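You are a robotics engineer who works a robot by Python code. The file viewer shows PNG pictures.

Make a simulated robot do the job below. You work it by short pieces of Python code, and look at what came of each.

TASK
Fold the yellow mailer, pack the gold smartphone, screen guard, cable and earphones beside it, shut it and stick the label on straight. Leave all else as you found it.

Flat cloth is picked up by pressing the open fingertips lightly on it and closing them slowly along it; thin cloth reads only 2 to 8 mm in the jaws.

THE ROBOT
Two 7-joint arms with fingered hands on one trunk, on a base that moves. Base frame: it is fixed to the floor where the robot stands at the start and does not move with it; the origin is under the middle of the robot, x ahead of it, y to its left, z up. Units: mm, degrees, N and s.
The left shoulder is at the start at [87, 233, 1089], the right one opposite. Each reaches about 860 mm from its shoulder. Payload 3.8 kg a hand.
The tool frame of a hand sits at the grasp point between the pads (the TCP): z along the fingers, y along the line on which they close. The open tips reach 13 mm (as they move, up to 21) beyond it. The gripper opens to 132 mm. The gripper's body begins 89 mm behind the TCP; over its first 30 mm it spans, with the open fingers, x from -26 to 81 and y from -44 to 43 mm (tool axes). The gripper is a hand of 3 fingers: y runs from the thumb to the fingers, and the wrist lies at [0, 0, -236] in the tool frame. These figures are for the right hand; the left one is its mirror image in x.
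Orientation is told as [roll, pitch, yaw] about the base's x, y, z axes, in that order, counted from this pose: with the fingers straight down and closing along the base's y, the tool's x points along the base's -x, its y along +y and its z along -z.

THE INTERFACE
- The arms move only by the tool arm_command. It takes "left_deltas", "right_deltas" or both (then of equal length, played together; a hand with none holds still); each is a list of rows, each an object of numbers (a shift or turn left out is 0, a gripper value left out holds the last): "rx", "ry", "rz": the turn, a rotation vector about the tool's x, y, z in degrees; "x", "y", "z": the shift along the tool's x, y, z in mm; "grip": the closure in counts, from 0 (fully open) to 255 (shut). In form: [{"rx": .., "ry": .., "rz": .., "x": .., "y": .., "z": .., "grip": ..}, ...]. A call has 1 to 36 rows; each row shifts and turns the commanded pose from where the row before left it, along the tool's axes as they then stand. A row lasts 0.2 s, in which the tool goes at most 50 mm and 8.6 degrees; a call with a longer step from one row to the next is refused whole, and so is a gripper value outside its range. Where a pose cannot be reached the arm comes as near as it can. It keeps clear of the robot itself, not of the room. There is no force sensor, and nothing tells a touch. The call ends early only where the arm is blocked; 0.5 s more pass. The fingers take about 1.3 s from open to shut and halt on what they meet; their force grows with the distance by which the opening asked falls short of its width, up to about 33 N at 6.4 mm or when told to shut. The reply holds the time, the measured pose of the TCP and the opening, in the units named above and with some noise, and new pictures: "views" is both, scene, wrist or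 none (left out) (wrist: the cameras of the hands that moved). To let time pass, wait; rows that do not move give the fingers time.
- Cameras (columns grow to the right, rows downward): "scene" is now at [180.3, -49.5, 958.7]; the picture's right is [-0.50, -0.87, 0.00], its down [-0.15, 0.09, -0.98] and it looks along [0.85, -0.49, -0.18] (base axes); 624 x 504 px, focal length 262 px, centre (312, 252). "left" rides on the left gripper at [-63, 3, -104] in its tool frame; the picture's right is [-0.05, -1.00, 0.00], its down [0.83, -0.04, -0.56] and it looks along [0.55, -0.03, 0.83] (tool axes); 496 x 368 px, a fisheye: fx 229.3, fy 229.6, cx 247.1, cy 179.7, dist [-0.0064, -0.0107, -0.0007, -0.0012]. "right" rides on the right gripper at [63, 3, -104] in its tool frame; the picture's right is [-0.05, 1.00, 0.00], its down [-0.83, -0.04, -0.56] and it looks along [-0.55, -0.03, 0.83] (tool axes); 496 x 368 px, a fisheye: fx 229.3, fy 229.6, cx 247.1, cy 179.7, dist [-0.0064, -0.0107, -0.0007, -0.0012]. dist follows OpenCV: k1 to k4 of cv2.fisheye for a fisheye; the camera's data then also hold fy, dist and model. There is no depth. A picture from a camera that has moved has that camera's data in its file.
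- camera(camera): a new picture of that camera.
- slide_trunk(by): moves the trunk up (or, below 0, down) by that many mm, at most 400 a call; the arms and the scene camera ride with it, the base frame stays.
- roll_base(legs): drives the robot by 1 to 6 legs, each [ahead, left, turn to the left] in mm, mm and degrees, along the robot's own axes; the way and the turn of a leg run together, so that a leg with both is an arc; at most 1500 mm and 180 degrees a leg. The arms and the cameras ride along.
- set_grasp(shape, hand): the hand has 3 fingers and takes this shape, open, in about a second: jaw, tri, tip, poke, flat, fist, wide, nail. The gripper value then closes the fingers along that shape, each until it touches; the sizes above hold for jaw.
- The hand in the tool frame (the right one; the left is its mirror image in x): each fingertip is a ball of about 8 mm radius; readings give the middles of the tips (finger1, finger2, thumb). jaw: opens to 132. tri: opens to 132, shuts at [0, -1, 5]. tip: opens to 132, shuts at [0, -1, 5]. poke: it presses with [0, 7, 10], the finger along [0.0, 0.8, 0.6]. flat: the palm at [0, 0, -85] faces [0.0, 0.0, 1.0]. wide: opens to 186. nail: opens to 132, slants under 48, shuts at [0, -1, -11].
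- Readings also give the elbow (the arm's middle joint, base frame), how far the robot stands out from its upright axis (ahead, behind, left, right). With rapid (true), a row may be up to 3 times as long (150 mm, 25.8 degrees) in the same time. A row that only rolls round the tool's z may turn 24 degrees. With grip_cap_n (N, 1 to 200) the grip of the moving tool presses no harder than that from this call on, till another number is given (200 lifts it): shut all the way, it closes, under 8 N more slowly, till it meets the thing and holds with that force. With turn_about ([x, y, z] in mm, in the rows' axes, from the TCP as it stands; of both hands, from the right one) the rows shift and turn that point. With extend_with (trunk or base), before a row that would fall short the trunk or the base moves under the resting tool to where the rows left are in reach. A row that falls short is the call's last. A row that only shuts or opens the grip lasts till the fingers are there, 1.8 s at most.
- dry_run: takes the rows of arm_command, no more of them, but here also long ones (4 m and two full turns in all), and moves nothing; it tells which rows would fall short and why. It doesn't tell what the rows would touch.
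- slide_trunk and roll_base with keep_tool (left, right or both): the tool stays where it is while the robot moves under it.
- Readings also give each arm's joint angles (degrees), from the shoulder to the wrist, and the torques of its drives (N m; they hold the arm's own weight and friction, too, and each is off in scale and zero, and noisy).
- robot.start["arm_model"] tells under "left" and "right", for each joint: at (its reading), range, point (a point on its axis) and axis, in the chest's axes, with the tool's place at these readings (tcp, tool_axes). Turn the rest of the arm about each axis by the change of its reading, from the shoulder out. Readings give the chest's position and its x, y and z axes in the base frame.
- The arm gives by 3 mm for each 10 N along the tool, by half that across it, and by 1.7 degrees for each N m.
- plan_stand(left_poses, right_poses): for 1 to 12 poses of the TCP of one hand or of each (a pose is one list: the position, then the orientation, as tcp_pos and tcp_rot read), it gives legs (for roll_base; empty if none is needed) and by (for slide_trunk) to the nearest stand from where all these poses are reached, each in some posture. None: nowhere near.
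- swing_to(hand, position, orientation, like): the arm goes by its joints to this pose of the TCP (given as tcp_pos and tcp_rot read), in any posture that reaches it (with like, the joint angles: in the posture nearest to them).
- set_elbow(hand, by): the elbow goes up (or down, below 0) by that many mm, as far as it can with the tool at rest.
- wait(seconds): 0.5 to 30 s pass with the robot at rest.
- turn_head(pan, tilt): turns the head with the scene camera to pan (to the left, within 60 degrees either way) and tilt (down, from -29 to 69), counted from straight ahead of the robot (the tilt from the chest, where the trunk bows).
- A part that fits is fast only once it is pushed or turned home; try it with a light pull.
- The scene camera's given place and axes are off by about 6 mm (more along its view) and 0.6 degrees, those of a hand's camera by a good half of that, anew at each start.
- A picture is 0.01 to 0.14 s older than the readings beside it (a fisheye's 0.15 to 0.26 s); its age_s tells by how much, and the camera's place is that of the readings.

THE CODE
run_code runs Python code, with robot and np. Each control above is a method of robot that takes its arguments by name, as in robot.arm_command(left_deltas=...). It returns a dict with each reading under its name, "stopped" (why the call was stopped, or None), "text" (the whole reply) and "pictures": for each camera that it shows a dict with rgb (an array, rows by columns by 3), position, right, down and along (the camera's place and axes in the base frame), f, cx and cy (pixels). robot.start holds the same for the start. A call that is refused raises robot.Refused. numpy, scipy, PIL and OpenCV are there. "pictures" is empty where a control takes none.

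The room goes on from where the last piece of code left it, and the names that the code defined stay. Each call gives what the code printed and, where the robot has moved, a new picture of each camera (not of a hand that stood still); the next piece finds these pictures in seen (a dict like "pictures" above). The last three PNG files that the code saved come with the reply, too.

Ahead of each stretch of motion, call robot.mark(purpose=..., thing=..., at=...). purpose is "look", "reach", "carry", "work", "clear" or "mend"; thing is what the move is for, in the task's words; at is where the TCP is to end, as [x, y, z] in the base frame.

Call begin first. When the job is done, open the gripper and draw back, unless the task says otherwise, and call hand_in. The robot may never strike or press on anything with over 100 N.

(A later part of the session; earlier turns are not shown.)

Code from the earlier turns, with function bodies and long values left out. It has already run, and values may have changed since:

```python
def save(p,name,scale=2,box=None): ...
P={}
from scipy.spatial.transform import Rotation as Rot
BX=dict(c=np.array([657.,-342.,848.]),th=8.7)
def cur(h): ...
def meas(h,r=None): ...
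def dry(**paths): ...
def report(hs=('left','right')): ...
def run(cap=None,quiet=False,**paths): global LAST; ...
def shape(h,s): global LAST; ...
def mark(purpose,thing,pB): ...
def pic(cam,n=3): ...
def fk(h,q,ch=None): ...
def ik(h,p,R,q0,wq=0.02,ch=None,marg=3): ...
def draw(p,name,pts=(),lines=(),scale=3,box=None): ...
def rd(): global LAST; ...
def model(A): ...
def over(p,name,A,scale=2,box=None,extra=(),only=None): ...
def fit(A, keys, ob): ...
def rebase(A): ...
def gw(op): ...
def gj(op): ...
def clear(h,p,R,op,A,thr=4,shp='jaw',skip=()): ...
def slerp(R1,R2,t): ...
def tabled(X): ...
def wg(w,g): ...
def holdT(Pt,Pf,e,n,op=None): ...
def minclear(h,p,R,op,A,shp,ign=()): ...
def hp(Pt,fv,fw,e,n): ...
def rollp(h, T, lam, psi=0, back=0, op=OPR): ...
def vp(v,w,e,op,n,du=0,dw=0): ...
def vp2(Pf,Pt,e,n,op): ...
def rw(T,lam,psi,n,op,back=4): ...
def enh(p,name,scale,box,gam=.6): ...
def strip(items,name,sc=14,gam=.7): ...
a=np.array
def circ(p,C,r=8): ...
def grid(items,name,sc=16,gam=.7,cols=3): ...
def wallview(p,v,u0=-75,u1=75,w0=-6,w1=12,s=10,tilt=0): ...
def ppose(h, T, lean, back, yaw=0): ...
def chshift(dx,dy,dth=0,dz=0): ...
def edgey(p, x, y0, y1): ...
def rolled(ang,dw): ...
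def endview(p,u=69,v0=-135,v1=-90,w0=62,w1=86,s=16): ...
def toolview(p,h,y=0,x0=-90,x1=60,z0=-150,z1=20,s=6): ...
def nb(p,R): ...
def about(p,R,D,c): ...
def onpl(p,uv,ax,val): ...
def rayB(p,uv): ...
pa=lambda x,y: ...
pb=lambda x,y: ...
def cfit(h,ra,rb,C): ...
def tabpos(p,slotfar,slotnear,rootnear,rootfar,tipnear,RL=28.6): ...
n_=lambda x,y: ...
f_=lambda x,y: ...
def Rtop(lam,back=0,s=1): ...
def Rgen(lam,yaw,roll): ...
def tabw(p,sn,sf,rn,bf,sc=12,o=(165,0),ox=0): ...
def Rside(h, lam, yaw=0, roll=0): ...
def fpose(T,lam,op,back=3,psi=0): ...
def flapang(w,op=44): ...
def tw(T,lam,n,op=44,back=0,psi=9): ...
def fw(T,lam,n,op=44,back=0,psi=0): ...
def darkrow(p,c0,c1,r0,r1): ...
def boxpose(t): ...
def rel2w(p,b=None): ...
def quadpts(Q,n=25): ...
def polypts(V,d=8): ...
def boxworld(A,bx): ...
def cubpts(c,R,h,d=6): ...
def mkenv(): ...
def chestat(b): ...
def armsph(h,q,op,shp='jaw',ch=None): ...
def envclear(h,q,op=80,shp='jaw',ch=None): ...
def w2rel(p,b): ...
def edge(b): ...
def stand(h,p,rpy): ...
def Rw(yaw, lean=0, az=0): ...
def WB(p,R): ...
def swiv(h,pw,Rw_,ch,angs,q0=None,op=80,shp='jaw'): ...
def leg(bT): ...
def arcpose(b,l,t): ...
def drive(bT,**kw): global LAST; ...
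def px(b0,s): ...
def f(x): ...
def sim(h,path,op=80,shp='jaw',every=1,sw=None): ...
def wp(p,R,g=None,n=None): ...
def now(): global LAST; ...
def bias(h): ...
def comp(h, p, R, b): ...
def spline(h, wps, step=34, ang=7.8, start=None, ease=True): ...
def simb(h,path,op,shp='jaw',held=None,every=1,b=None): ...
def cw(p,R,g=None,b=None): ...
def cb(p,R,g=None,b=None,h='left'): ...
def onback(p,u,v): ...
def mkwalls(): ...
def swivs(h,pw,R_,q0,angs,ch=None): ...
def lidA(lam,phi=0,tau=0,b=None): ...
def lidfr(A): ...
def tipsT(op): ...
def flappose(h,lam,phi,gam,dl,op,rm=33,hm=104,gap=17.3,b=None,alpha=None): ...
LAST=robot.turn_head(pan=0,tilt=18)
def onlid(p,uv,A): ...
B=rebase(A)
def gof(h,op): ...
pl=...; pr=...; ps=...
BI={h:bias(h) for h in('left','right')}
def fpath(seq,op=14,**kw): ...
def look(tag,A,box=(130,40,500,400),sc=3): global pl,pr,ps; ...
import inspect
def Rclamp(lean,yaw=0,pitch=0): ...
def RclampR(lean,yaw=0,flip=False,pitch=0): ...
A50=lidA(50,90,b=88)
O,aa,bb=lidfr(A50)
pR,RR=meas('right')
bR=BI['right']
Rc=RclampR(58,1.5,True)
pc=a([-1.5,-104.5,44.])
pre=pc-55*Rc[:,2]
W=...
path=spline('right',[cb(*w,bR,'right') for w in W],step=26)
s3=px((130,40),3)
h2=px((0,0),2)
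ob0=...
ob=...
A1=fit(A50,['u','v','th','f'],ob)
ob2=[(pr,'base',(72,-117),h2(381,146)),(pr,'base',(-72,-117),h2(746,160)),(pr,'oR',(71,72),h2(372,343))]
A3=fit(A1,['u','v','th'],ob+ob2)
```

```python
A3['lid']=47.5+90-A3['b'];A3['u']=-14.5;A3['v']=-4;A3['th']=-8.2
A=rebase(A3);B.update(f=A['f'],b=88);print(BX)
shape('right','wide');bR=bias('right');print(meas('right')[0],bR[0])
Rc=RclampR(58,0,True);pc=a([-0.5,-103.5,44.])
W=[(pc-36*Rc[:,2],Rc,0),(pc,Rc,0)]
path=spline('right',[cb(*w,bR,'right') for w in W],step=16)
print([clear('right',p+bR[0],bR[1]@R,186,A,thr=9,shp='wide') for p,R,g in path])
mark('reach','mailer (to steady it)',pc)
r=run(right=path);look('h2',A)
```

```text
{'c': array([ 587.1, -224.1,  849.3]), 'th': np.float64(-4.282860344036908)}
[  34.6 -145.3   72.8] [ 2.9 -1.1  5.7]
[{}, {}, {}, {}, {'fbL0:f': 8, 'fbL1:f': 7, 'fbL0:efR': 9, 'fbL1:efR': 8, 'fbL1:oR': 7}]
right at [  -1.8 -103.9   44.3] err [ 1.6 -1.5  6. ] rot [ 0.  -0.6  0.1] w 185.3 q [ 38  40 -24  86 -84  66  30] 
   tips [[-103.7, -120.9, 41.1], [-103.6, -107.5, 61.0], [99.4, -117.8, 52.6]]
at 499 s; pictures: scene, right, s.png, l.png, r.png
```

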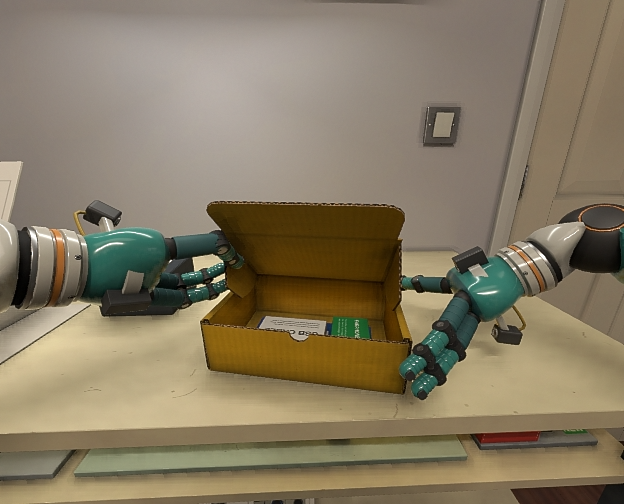

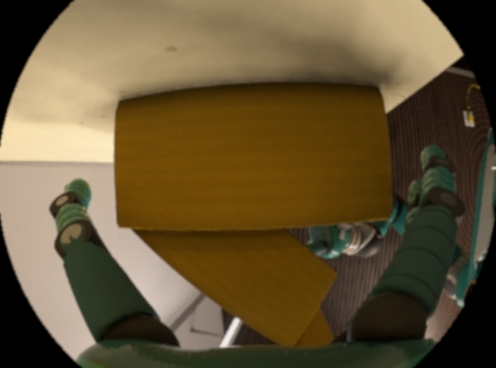

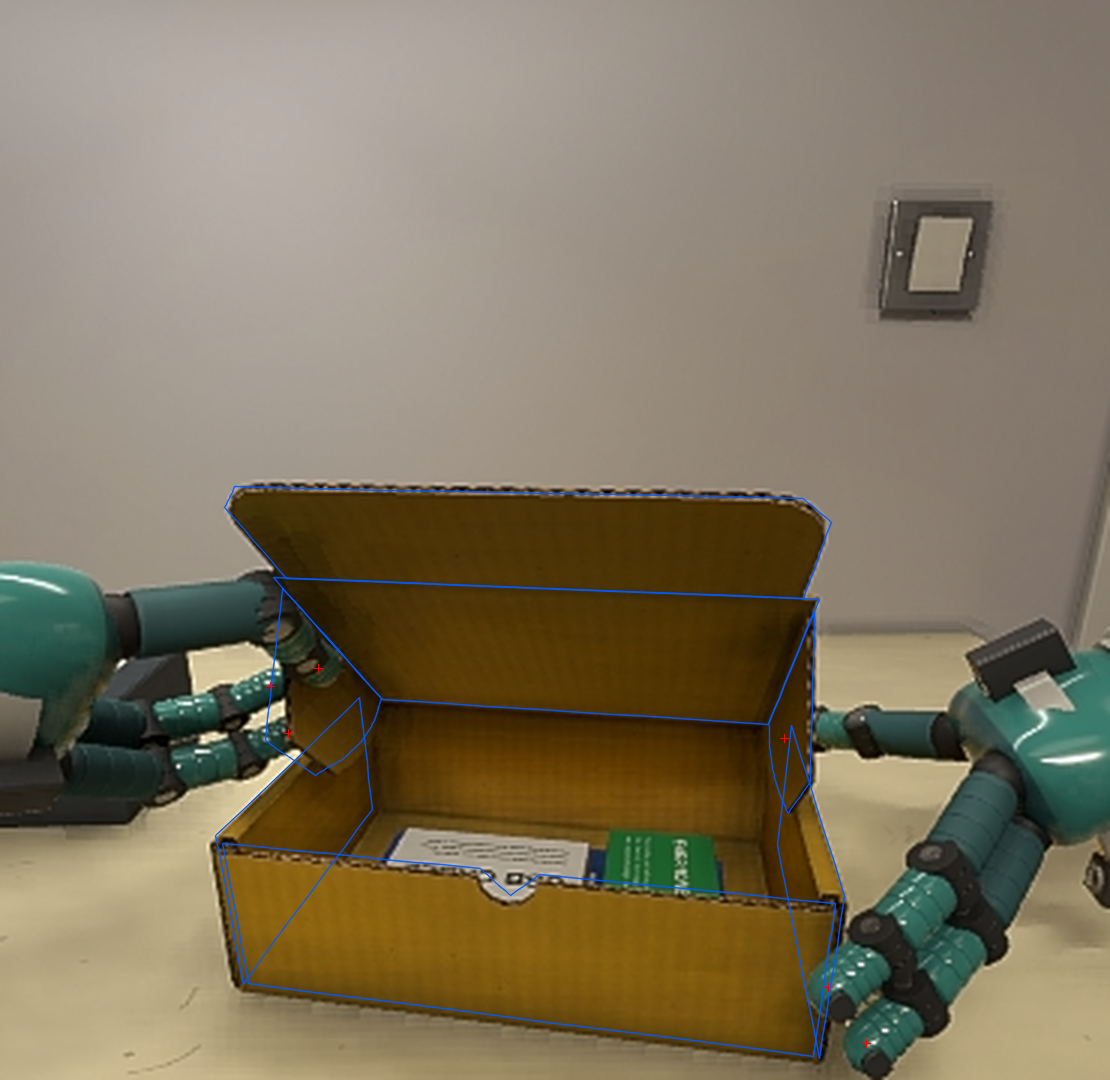

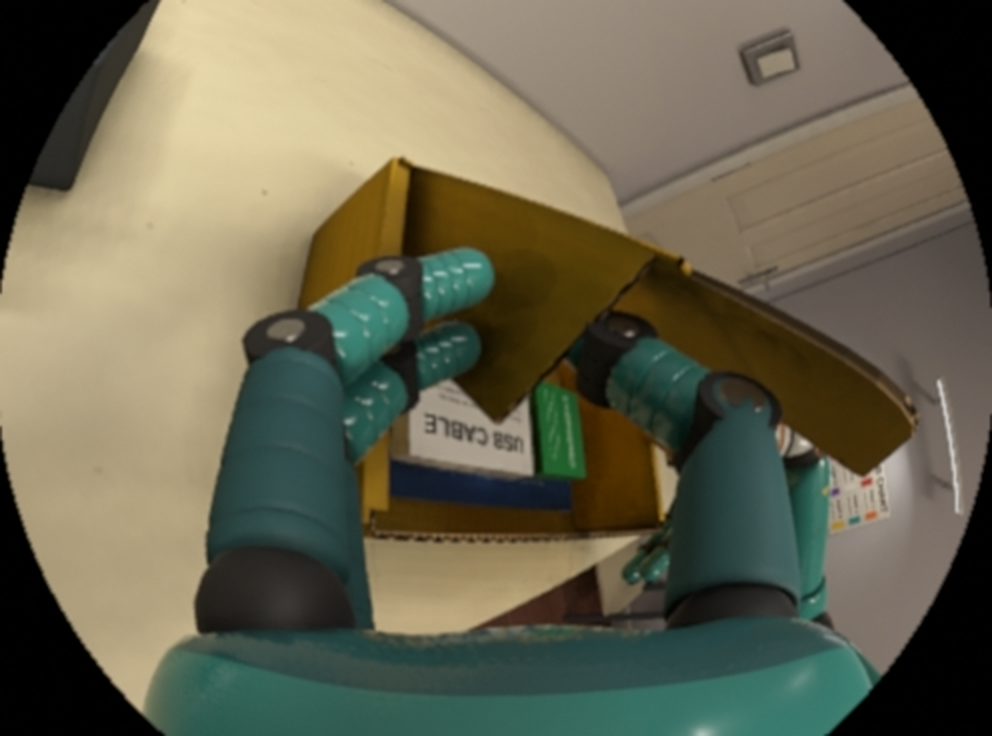

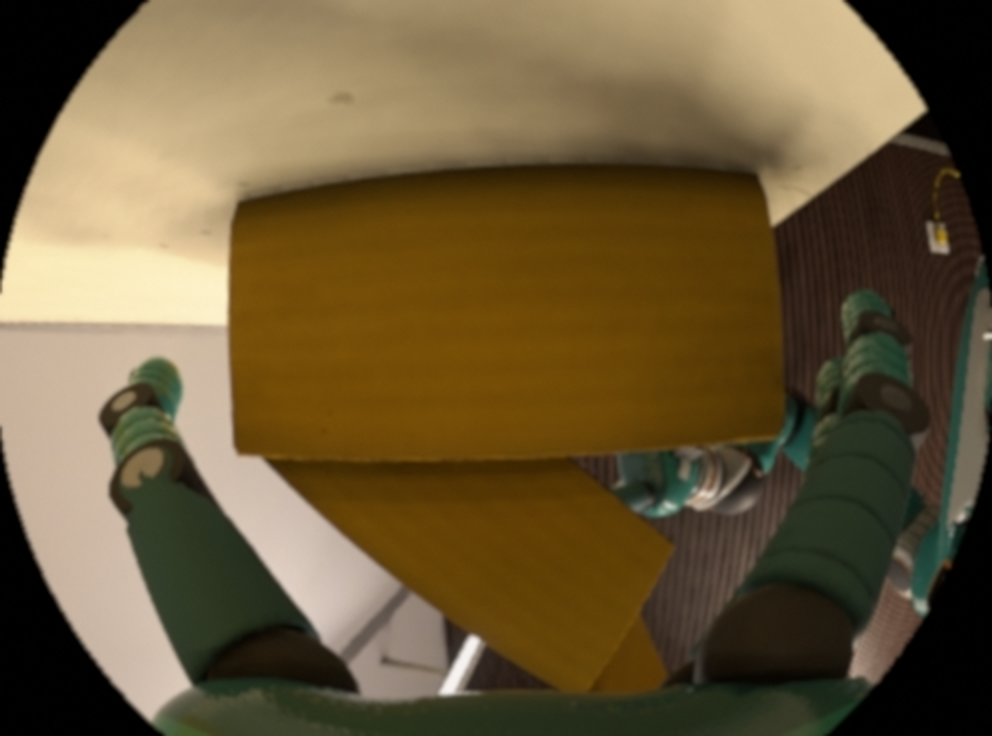

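```python
p,R=cur('right');mark('work','mailer (hold it steady)',pc)
r=run(right=[(p,R,255)],cap=24,quiet=True);rd();report();look('h3',A)
```

```text
left at [-27.1 105.5 116.6] err [0.1 1.  2.2] rot [ 0.2 -0.2 -0.3] w 13.7 q [  34   55  -41  122 -164   35    6] 
   tips [[-16.5, 119.7, 113.3], [-26.7, 106.5, 96.6], [-24.5, 92.9, 125.8]]
right at [  -0.9 -104.5   44.1] err [ 2.4 -2.1  5.8] rot [ 0.1 -0.6 -0.4] w 147.6 q [ 38  40 -24  86 -84  66  30] 
   tips [[-79.8, -108.0, 33.1], [-81.3, -97.1, 54.2], [77.5, -104.7, 44.4]]
at 501 s; pictures: scene, right, s.png, l.png, r.png
```

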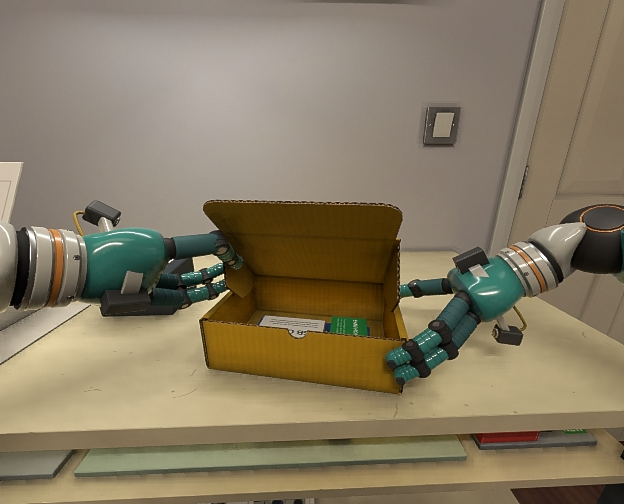

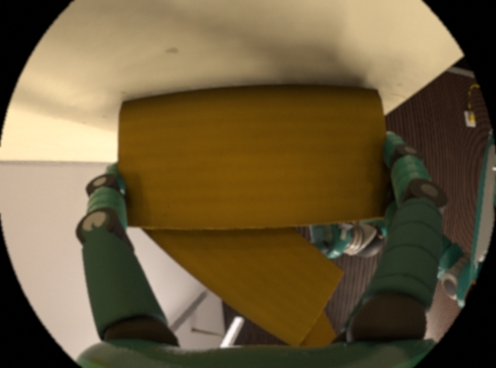

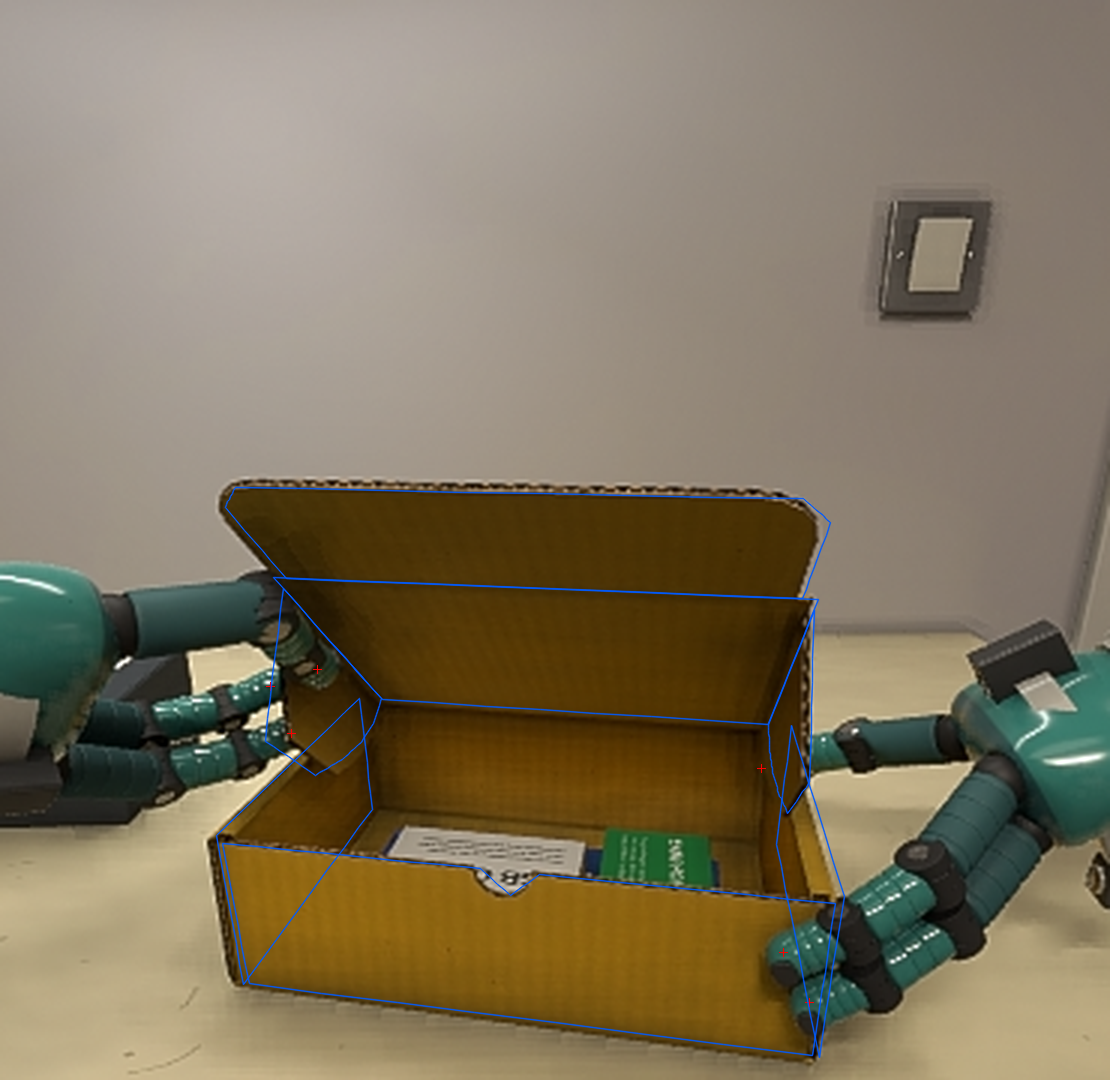

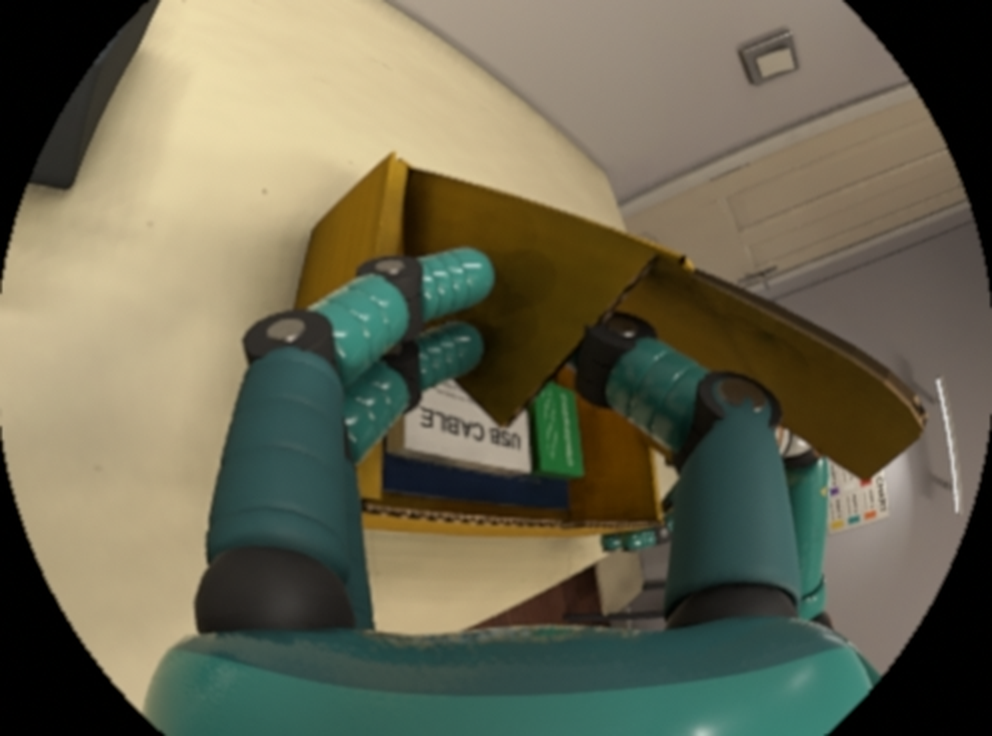

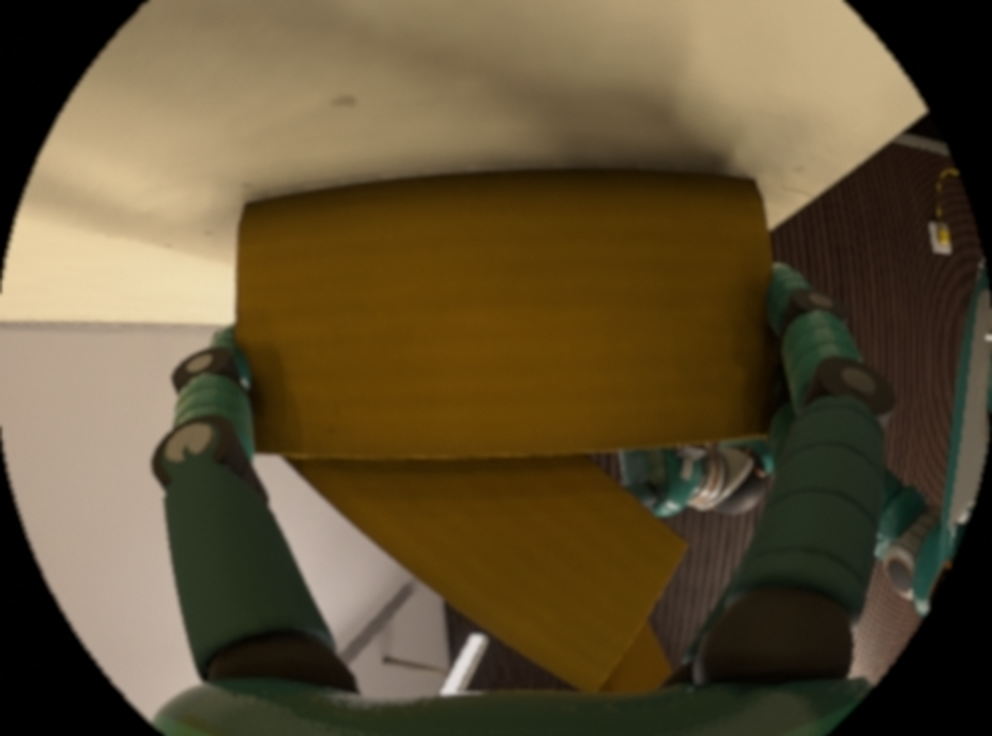

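```python
A=rebase(dict(A,u=-0.5,v=2));B.update(f=90.5,b=90.5)
def LA(lam,tau,phi=89): return lidA(lam,phi,tau,90.5)
def tuckfr(lam,tau):
    F=model(LA(lam,tau))[1]['tuck'];return F[:3,3],F[:3,0],-F[:3,2]   # crease, along, outer normal
def Rtuck(th,az,top='thumb'):
    t=a([-np.sin(np.radians(th)),0,np.cos(np.radians(th))]);n=a([np.cos(np.radians(th)),0,np.sin(np.radians(th))])
    y=-n if top=='thumb' else n;z=-t*np.cos(np.radians(az))-a([0,1.,0])*np.sin(np.radians(az));return np.stack([np.cross(y,z),y,z],1)
def tuckpose(lam,tau,th,az,r,v,op,top='thumb',gap=9.7):
    C,t,n=tuckfr(lam,tau);R=Rtuck(th,az,top);T=tipsT(op)@R.T
    k=0 if top=='thumb' else 1+int(T[2]@n<T[1]@n)
    p=C+r*t+gap*n+a([0,v,0])-T[k]
    return p,R,[[int(round((p+x-C)@t)),int(round((p+x-C)@n)),int(round((p+x)[1]))] for x in T]
print(tuckfr(45,0))
pL,RL=meas('left');q0=np.array(LAST['left_joint angles'])
for top in('thumb','fingers'):
  for az in(40,55,70,85):
    q=q0;p,R,_=tuckpose(42,0,45,az,45,55,3,top)
    for k in np.linspace(0,1,14)[1:]: q,e=ik('left',pL*(1-k)+p*k+a([-50,30,20])*np.sin(np.pi*k),slerp(RL,R,k),q)
    print(top,az,'turn',round(np.degrees(Rot.from_matrix(RL.T@R).magnitude())))
    for lam,tau,th in((42,0,45),(40,30,70),(42,60,90),(45,75,105),(55,88,80),(64,104,60)):
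        p,R,_=tuckpose(lam,tau,th,az,45,55,3,top);q,e=ik('left',p,R,q);c=fk('left',q)[2]
        print('   ',th,q.round().astype(int),round(e,1),'el',c[3].round().astype(int),'wr',(p-236*R[:,2]).round().astype(int),round(np.linalg.norm(p-236*R[:,2]-c[1])))
```

```text
(array([-28.1,   0. , 170.7]), array([-0.7,  0. ,  0.7]), array([ 0.7, -0. ,  0.7]))
thumb 40 turn 67
    45 [  52   58  -32  119 -103   53   36] 0.0 el [-377  414  240] wr [-183  209  339] 365
    70 [  33   54  -28  128 -128   36   27] 0.0 el [-438  410  170] wr [-234  209  257] 328
    90 [  22   49  -31  123 -142   12   13] 0.0 el [-485  393  124] wr [-253  209  166] 347
    105 [  20   46  -37  114 -151   -9    5] 0.0 el [-493  379  108] wr [-247  209  100] 388
    80 [  21   51  -35  122 -142   15   17] 0.0 el [-494  397  127] wr [-261  209  144] 351
    60 [  28   54  -37  122 -128   30   25] 0.0 el [-461  408  153] wr [-238  209  175] 354
thumb 55 turn 73
    45 [ 52  61 -37 110 -72  42   6] 0.0 el [-388  424  249] wr [-150  252  306] 406
    70 [ 36  57 -30 116 -78  29 -19] 0.0 el [-433  420  191] wr [-191  252  241] 381
    90 [ 22  42 -20 112 -72  32 -58] 0.0 el [-475  368  102] wr [-206  252  166] 396
    105 [ 17  28 -12 105 -64  42 -88] 0.0 el [-491  307   54] wr [-202  252  111] 426
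    80 [ 19  41 -21 111 -76  34 -50] 0.0 el [-490  364   94] wr [-216  252  136] 402
    60 [ 25  47 -28 109 -82  37 -24] 0.0 el [-464  386  125] wr [-198  252  151] 409
thumb 70 turn 82
    45 [ 50  56 -36  97 -48  50 -21] 0.0 el [-378  408  225] wr [-111  281  267] 456
    70 [ 39  51 -28 101 -52  47 -47] 0.0 el [-409  398  172] wr [-139  281  222] 442
    90 [ 30  42 -21  98 -53  50 -73] 0.0 el [-433  368  120] wr [-151  281  166] 450
    105 [ 27  35 -17  93 -52  56 -94] 0.0 el [-440  338   90] wr [-149  281  126] 469
    80 [ 28  43 -25  96 -53  50 -69] 0.0 el [-447  369  114] wr [-161  281  126] 458
    60 [ 32  46 -32  94 -52  49 -51] 0.0 el [-431  381  135] wr [-150  281  124] 468
thumb 85 turn 92
    45 [ 51  48 -36  81 -35  66 -36] 0.0 el [-354  378  202] wr [-67 294 224] 509
    70 [ 45  45 -30  83 -39  66 -60] 0.0 el [-369  371  173] wr [-81 294 201] 503
    90 [ 41  41 -26  82 -43  69 -82] 0.0 el [-381  357  145] wr [-90 294 166] 506
    105 [ 39  37 -24  79 -45  72 -98] 0.0 el [-384  343  128] wr [-90 294 142] 516
    80 [ 38  40 -29  79 -42  69 -79] 0.0 el [-394  354  131] wr [-101  294  116] 516
    60 [ 39  40 -35  75 -40  70 -64] 0.0 el [-387  353  135] wr [-97 294  93] 529
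fingers 40 turn 120
    45 [ 118   72 -122  119 -161   -1  -63] 0.0 el [-368  390  490] wr [-177  219  334] 368
    70 [  55   71  -58  131 -161   22 -107] 0.1 el [-412  445  287] wr [-242  201  260] 314
    90 [  23   51  -35  125 -161   12 -148] 0.0 el [-483  399  133] wr [-261  201  166] 338
    105 [  18   44  -35  115 -161   -7 -167] 0.0 el [-502  369   96] wr [-255  201   98] 382
    80 [  20   51  -36  124 -149   16 -156] 0.0 el [-495  397  126] wr [-270  201  146] 342
    60 [  30   55  -39  124 -133   30 -149] 0.0 el [-457  411  159] wr [-245  201  179] 344
fingers 55 turn 118
    45 [ 104   73 -111  108 -161  -21  -70] 0.0 el [-362  408  439] wr [-143  259  300] 412
    70 [  67   74  -75  114 -161  -12 -103] 0.0 el [-399  444  329] wr [-182  259  238] 387
    90 [  40   65  -53  116 -161  -12 -135] 0.0 el [-439  438  224] wr [-217  246  166] 381
    105 [  34   58  -51  108 -161  -24 -154] 0.0 el [-447  419  178] wr [-212  246  109] 414
    80 [  43   66  -62  114 -152  -12 -138] 0.0 el [-434  440  232] wr [-226  246  138] 386
    60 [  62   70  -83  113 -147  -11 -119] 0.0 el [-393  437  292] wr [-207  246  157] 392
fingers 70 turn 118
    45 [  92   68 -103   95 -161  -42  -73] 0.0 el [-342  405  393] wr [-103  286  259] 463
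    70 [  76   72  -87  105 -159  -34 -104] 0.0 el [-375  432  347] wr [-149  277  227] 425
    90 [  61   68  -76  103 -159  -36 -130] 0.0 el [-388  433  286] wr [-163  277  166] 434
    105 [  54   63  -72   97 -161  -42 -147] 0.0 el [-390  424  247] wr [-160  277  123] 456
    80 [  61   66  -82  101 -158  -37 -126] 0.0 el [-384  429  277] wr [-173  277  129] 442
    60 [  69   65  -93   98 -158  -37 -106] 0.0 el [-361  420  299] wr [-160  277  130] 452
fingers 85 turn 119
    45 [  84   59  -97   79 -161  -63  -74] 0.0 el [-313  385  346] wr [-59 296 215] 517
    70 [  80   60  -94   81 -161  -61 -100] 0.0 el [-320  391  332] wr [-70 296 198] 511
    90 [  75   62  -92   87 -161  -59 -125] 0.0 el [-337  404  314] wr [-102  294  166] 492
    105 [  72   59  -92   83 -161  -61 -142] 0.0 el [-334  398  295] wr [-101  294  139] 503
    80 [  74   59  -99   84 -158  -61 -123] 0.0 el [-329  395  298] wr [-113  294  118] 502
    60 [  75   55 -104   79 -155  -63 -106] 0.0 el [-316  382  295] wr [-107  294   99] 516
at 501 s; pictures: none, as the robot has not moved
```

```python
A=LA(47.5,0,95);O,aa,bb=lidfr(A);bL=BI['left'];bL=(a([1.,1.2,2.2]),bL[1])
pg,Rg,_=tuckpose(42,0,45,55,45,40,3);hov=pg-100*Rg[:,2]+a([0,22,-22])
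print(pg,hov)
W=[(pL+26*aa+7*bb+a([0,6,0]),RL,gw(20)),(pL+52*aa+16*bb+a([0,36,0]),slerp(RL,Rg,.1),gw(24)),(a([-88,158,168.]),slerp(RL,Rg,.5),gw(50)),(hov,slerp(RL,Rg,.95),gw(56))]
path=spline('left',[cb(*w,bL,'left') for w in W],step=24)
for i,(p,R,g) in enumerate(path):
    op=186*(1-g/255);print(i,(p+bL[0]).round(),round(op),clear('left',p+bL[0],bL[1]@R,op,A,thr=8),clear('left',p+bL[0],bL[1]@R,op,LA(35,0),thr=8))
simb('left',path,50,every=3,b=bL);dry(left=path);
```

```text
[-54.2  43.3 210.4] [-94.8 147.2 228.9]
0 [-38. 105. 123.] 20 {'fbtip:dL': -2, 'fbL0:dL': 3, 'thtip:dL': 4, 'thL0:dL': 5} {'fctip:dL': 7, 'fbtip:dL': 4, 'thtip:dL': 7, 'thL0:dL': 8}
1 [-59. 116. 132.] 24 {} {}
2 [-75. 138. 139.] 24 {} {}
3 [-80. 147. 146.] 50 {} {}
4 [-84. 153. 154.] 50 {} {}
5 [-87. 157. 162.] 50 {} {}
6 [-89. 158. 172.] 56 {} {}
7 [-91. 157. 186.] 56 {} {}
8 [-93. 155. 201.] 56 {} {}
9 [-94. 150. 219.] 56 {} {}
10 [-95. 147. 229.] 56 {} {}
0 [ 557 -114  972] [  31   54  -37  125 -161   37    1] 0.0 el [ 167  221 1011] {'card': (192, 'cam'), 'disp': (102, 'fcL1'), 'box': (9, 'fbtip'), 'wall': (342, 'upper')} 
3 [518 -70 995] [  29   72  -33  130 -138   29    7] 0.0 el [ 133  272 1090] {'card': (155, 'cam'), 'disp': (108, 'fcL1'), 'box': (52, 'fbtip'), 'wall': (288, 'upper')} 
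6 [ 510  -58 1022] [ 36  80 -33 122 -86  28 -13] 0.0 el [ 136  282 1140] {'card': (126, 'cam'), 'disp': (128, 'fcL0'), 'box': (80, 'fbtip'), 'wall': (278, 'upper')} 
9 [ 504  -65 1069] [ 39  76 -26 114 -59  44 -12] 0.0 el [ 154  275 1132] {'card': (125, 'cam'), 'disp': (167, 'cam'), 'box': (118, 'fctip'), 'wall': (287, 'upper')} 
10 [ 503  -68 1078] [ 40  75 -26 112 -56  46 -10] 0.0 el [ 159  274 1132] {'card': (128, 'cam'), 'disp': (171, 'cam'), 'box': (126, 'fctip'), 'wall': (289, 'upper')} 
every row is in reach
left fingertips at the last pose, as now bent (base frame): [[504.0, -64.0, 1062.0], [488.0, -78.0, 1072.0], [515.0, -72.0, 1089.0]]
at 501 s; pictures: scene
```

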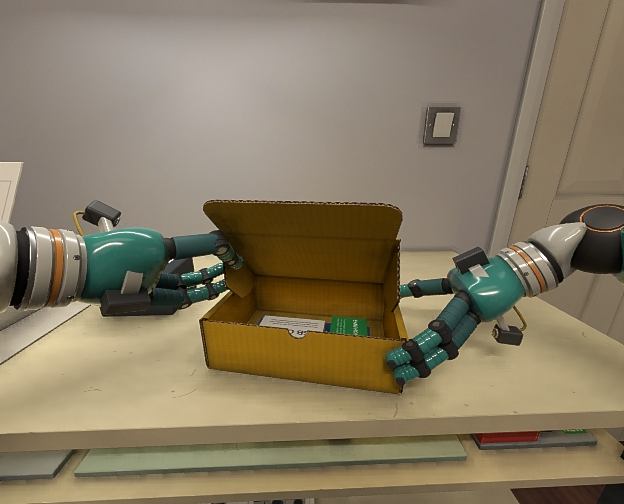

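```python
mark('reach','mailer tuck flap',pg)
r=run(left=path[:9]);look('h4',LA(45,0))
```

```text
left at [-92.4 154.3 202.8] err [1.6 0.7 3.6] rot [-0.1 -0.4 -0.2] w 54.8 q [ 35  76 -25 116 -67  40 -14] 
   tips [[-101.6, 163.3, 166.6], [-117.8, 147.7, 174.9], [-70.5, 145.3, 231.5]]
at 504 s; pictures: scene, left, s.png, l.png, r.png
```

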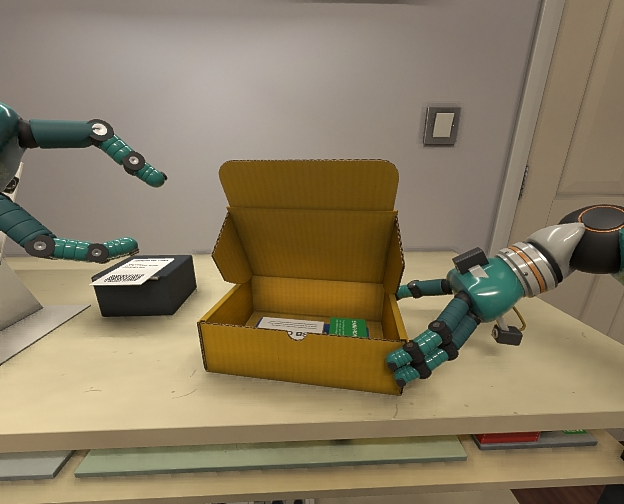

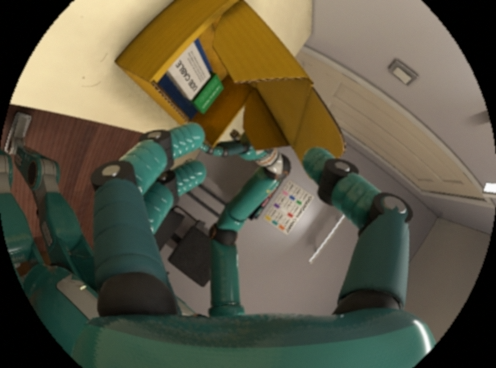

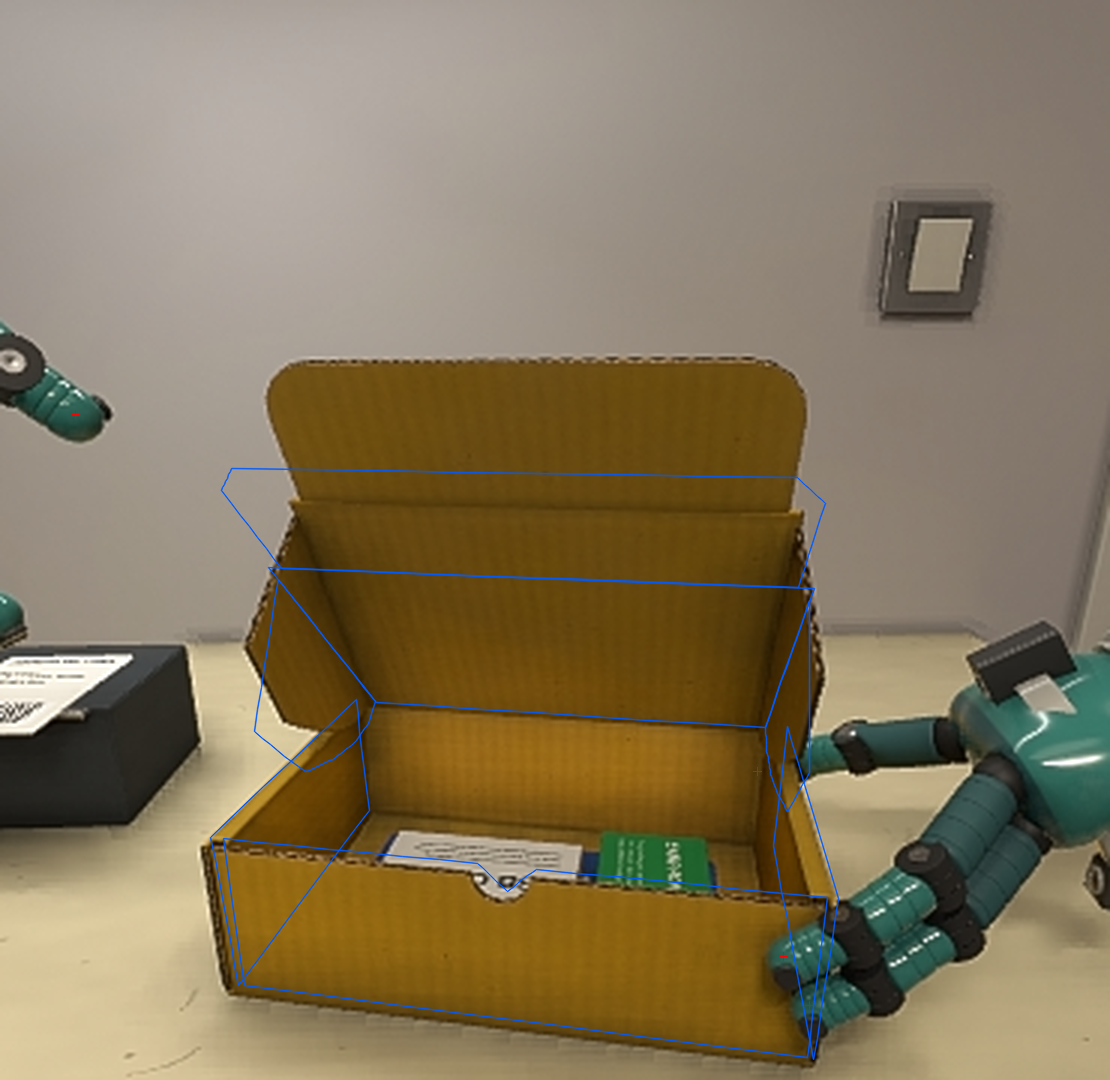

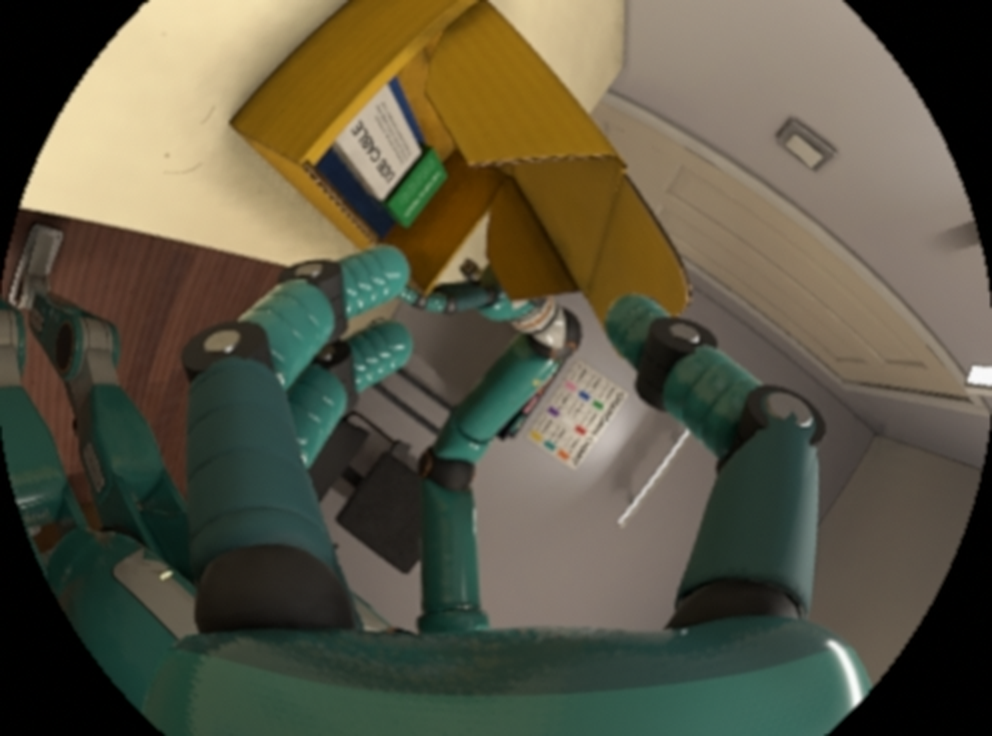

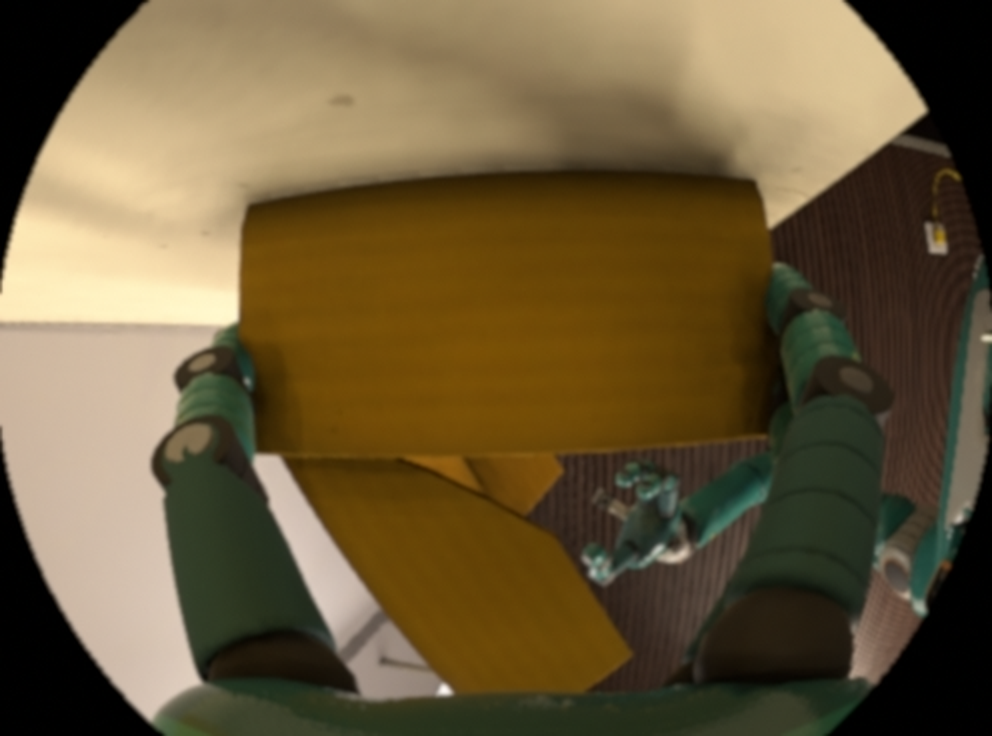

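```python
ps=pic('scene',8);pl=pic('left',6);pr=pic('right',6);P['h5s'],P['h5l'],P['h5r']=ps,pl,pr
ob=[(ps,'base',(-73,116),s3(228,993)),(ps,'base',(-73,-116),s3(815,1064)),(ps,'f',(70,-116),s3(202,846)),(pl,'base',(-72,117),h2(231,124))]
A=fit(LA(25,0,75),['u','v','th'],ob)
ob=[(ps,'lid',(140,105.5),s3(290,501)),(ps,'lid',(140,-105.5),s3(803,512)),(pl,'lid',(140,105.5),h2(626,166)),(ps,'dL',(60,-113),s3(247,645)),(pl,'dL',(60,-113),h2(470,163)),(ps,'dR',(60,113),s3(822,672)),(pr,'dR',(60,113),h2(630,656)),(ps,'tuck',(62,0),s3(530,360))]
A=fit(A,['lid','dL','dR','tuck'],ob);print('lam',A['lid']+A['b']-90)
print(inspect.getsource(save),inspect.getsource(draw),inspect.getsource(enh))
over(ps,'s.png',A,5,(190,150,420,320));over(pl,'l.png',A,5,(110,0,360,170));over(pr,'r.png',A,4,(110,180,400,360))
```

```text
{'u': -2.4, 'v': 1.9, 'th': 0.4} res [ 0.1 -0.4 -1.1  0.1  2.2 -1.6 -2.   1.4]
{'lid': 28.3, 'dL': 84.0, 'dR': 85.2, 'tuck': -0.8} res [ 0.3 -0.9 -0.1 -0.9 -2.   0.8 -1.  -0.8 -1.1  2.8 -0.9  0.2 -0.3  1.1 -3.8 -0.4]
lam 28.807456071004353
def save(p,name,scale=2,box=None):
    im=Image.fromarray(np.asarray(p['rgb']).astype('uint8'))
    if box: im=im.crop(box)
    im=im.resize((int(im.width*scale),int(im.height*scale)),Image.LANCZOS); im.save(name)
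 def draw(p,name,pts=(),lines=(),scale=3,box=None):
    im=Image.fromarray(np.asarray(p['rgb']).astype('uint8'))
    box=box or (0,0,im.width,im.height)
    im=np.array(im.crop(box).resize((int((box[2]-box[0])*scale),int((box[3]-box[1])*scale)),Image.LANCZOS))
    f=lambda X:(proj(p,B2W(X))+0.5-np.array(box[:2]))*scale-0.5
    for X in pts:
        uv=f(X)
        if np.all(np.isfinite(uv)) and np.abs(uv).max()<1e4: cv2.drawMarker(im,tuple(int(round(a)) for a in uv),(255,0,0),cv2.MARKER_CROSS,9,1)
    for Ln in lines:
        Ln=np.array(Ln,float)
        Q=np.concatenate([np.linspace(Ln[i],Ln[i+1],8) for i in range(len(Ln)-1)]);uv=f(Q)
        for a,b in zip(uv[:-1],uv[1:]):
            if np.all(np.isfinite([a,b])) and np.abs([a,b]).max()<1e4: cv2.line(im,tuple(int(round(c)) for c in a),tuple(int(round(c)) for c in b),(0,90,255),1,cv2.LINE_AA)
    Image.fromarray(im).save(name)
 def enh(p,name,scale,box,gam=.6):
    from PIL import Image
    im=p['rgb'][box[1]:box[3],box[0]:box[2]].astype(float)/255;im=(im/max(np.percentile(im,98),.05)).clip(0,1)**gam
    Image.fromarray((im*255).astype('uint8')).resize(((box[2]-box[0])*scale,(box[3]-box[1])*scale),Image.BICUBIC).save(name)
at 504 s; pictures: s.png, l.png, r.png
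```

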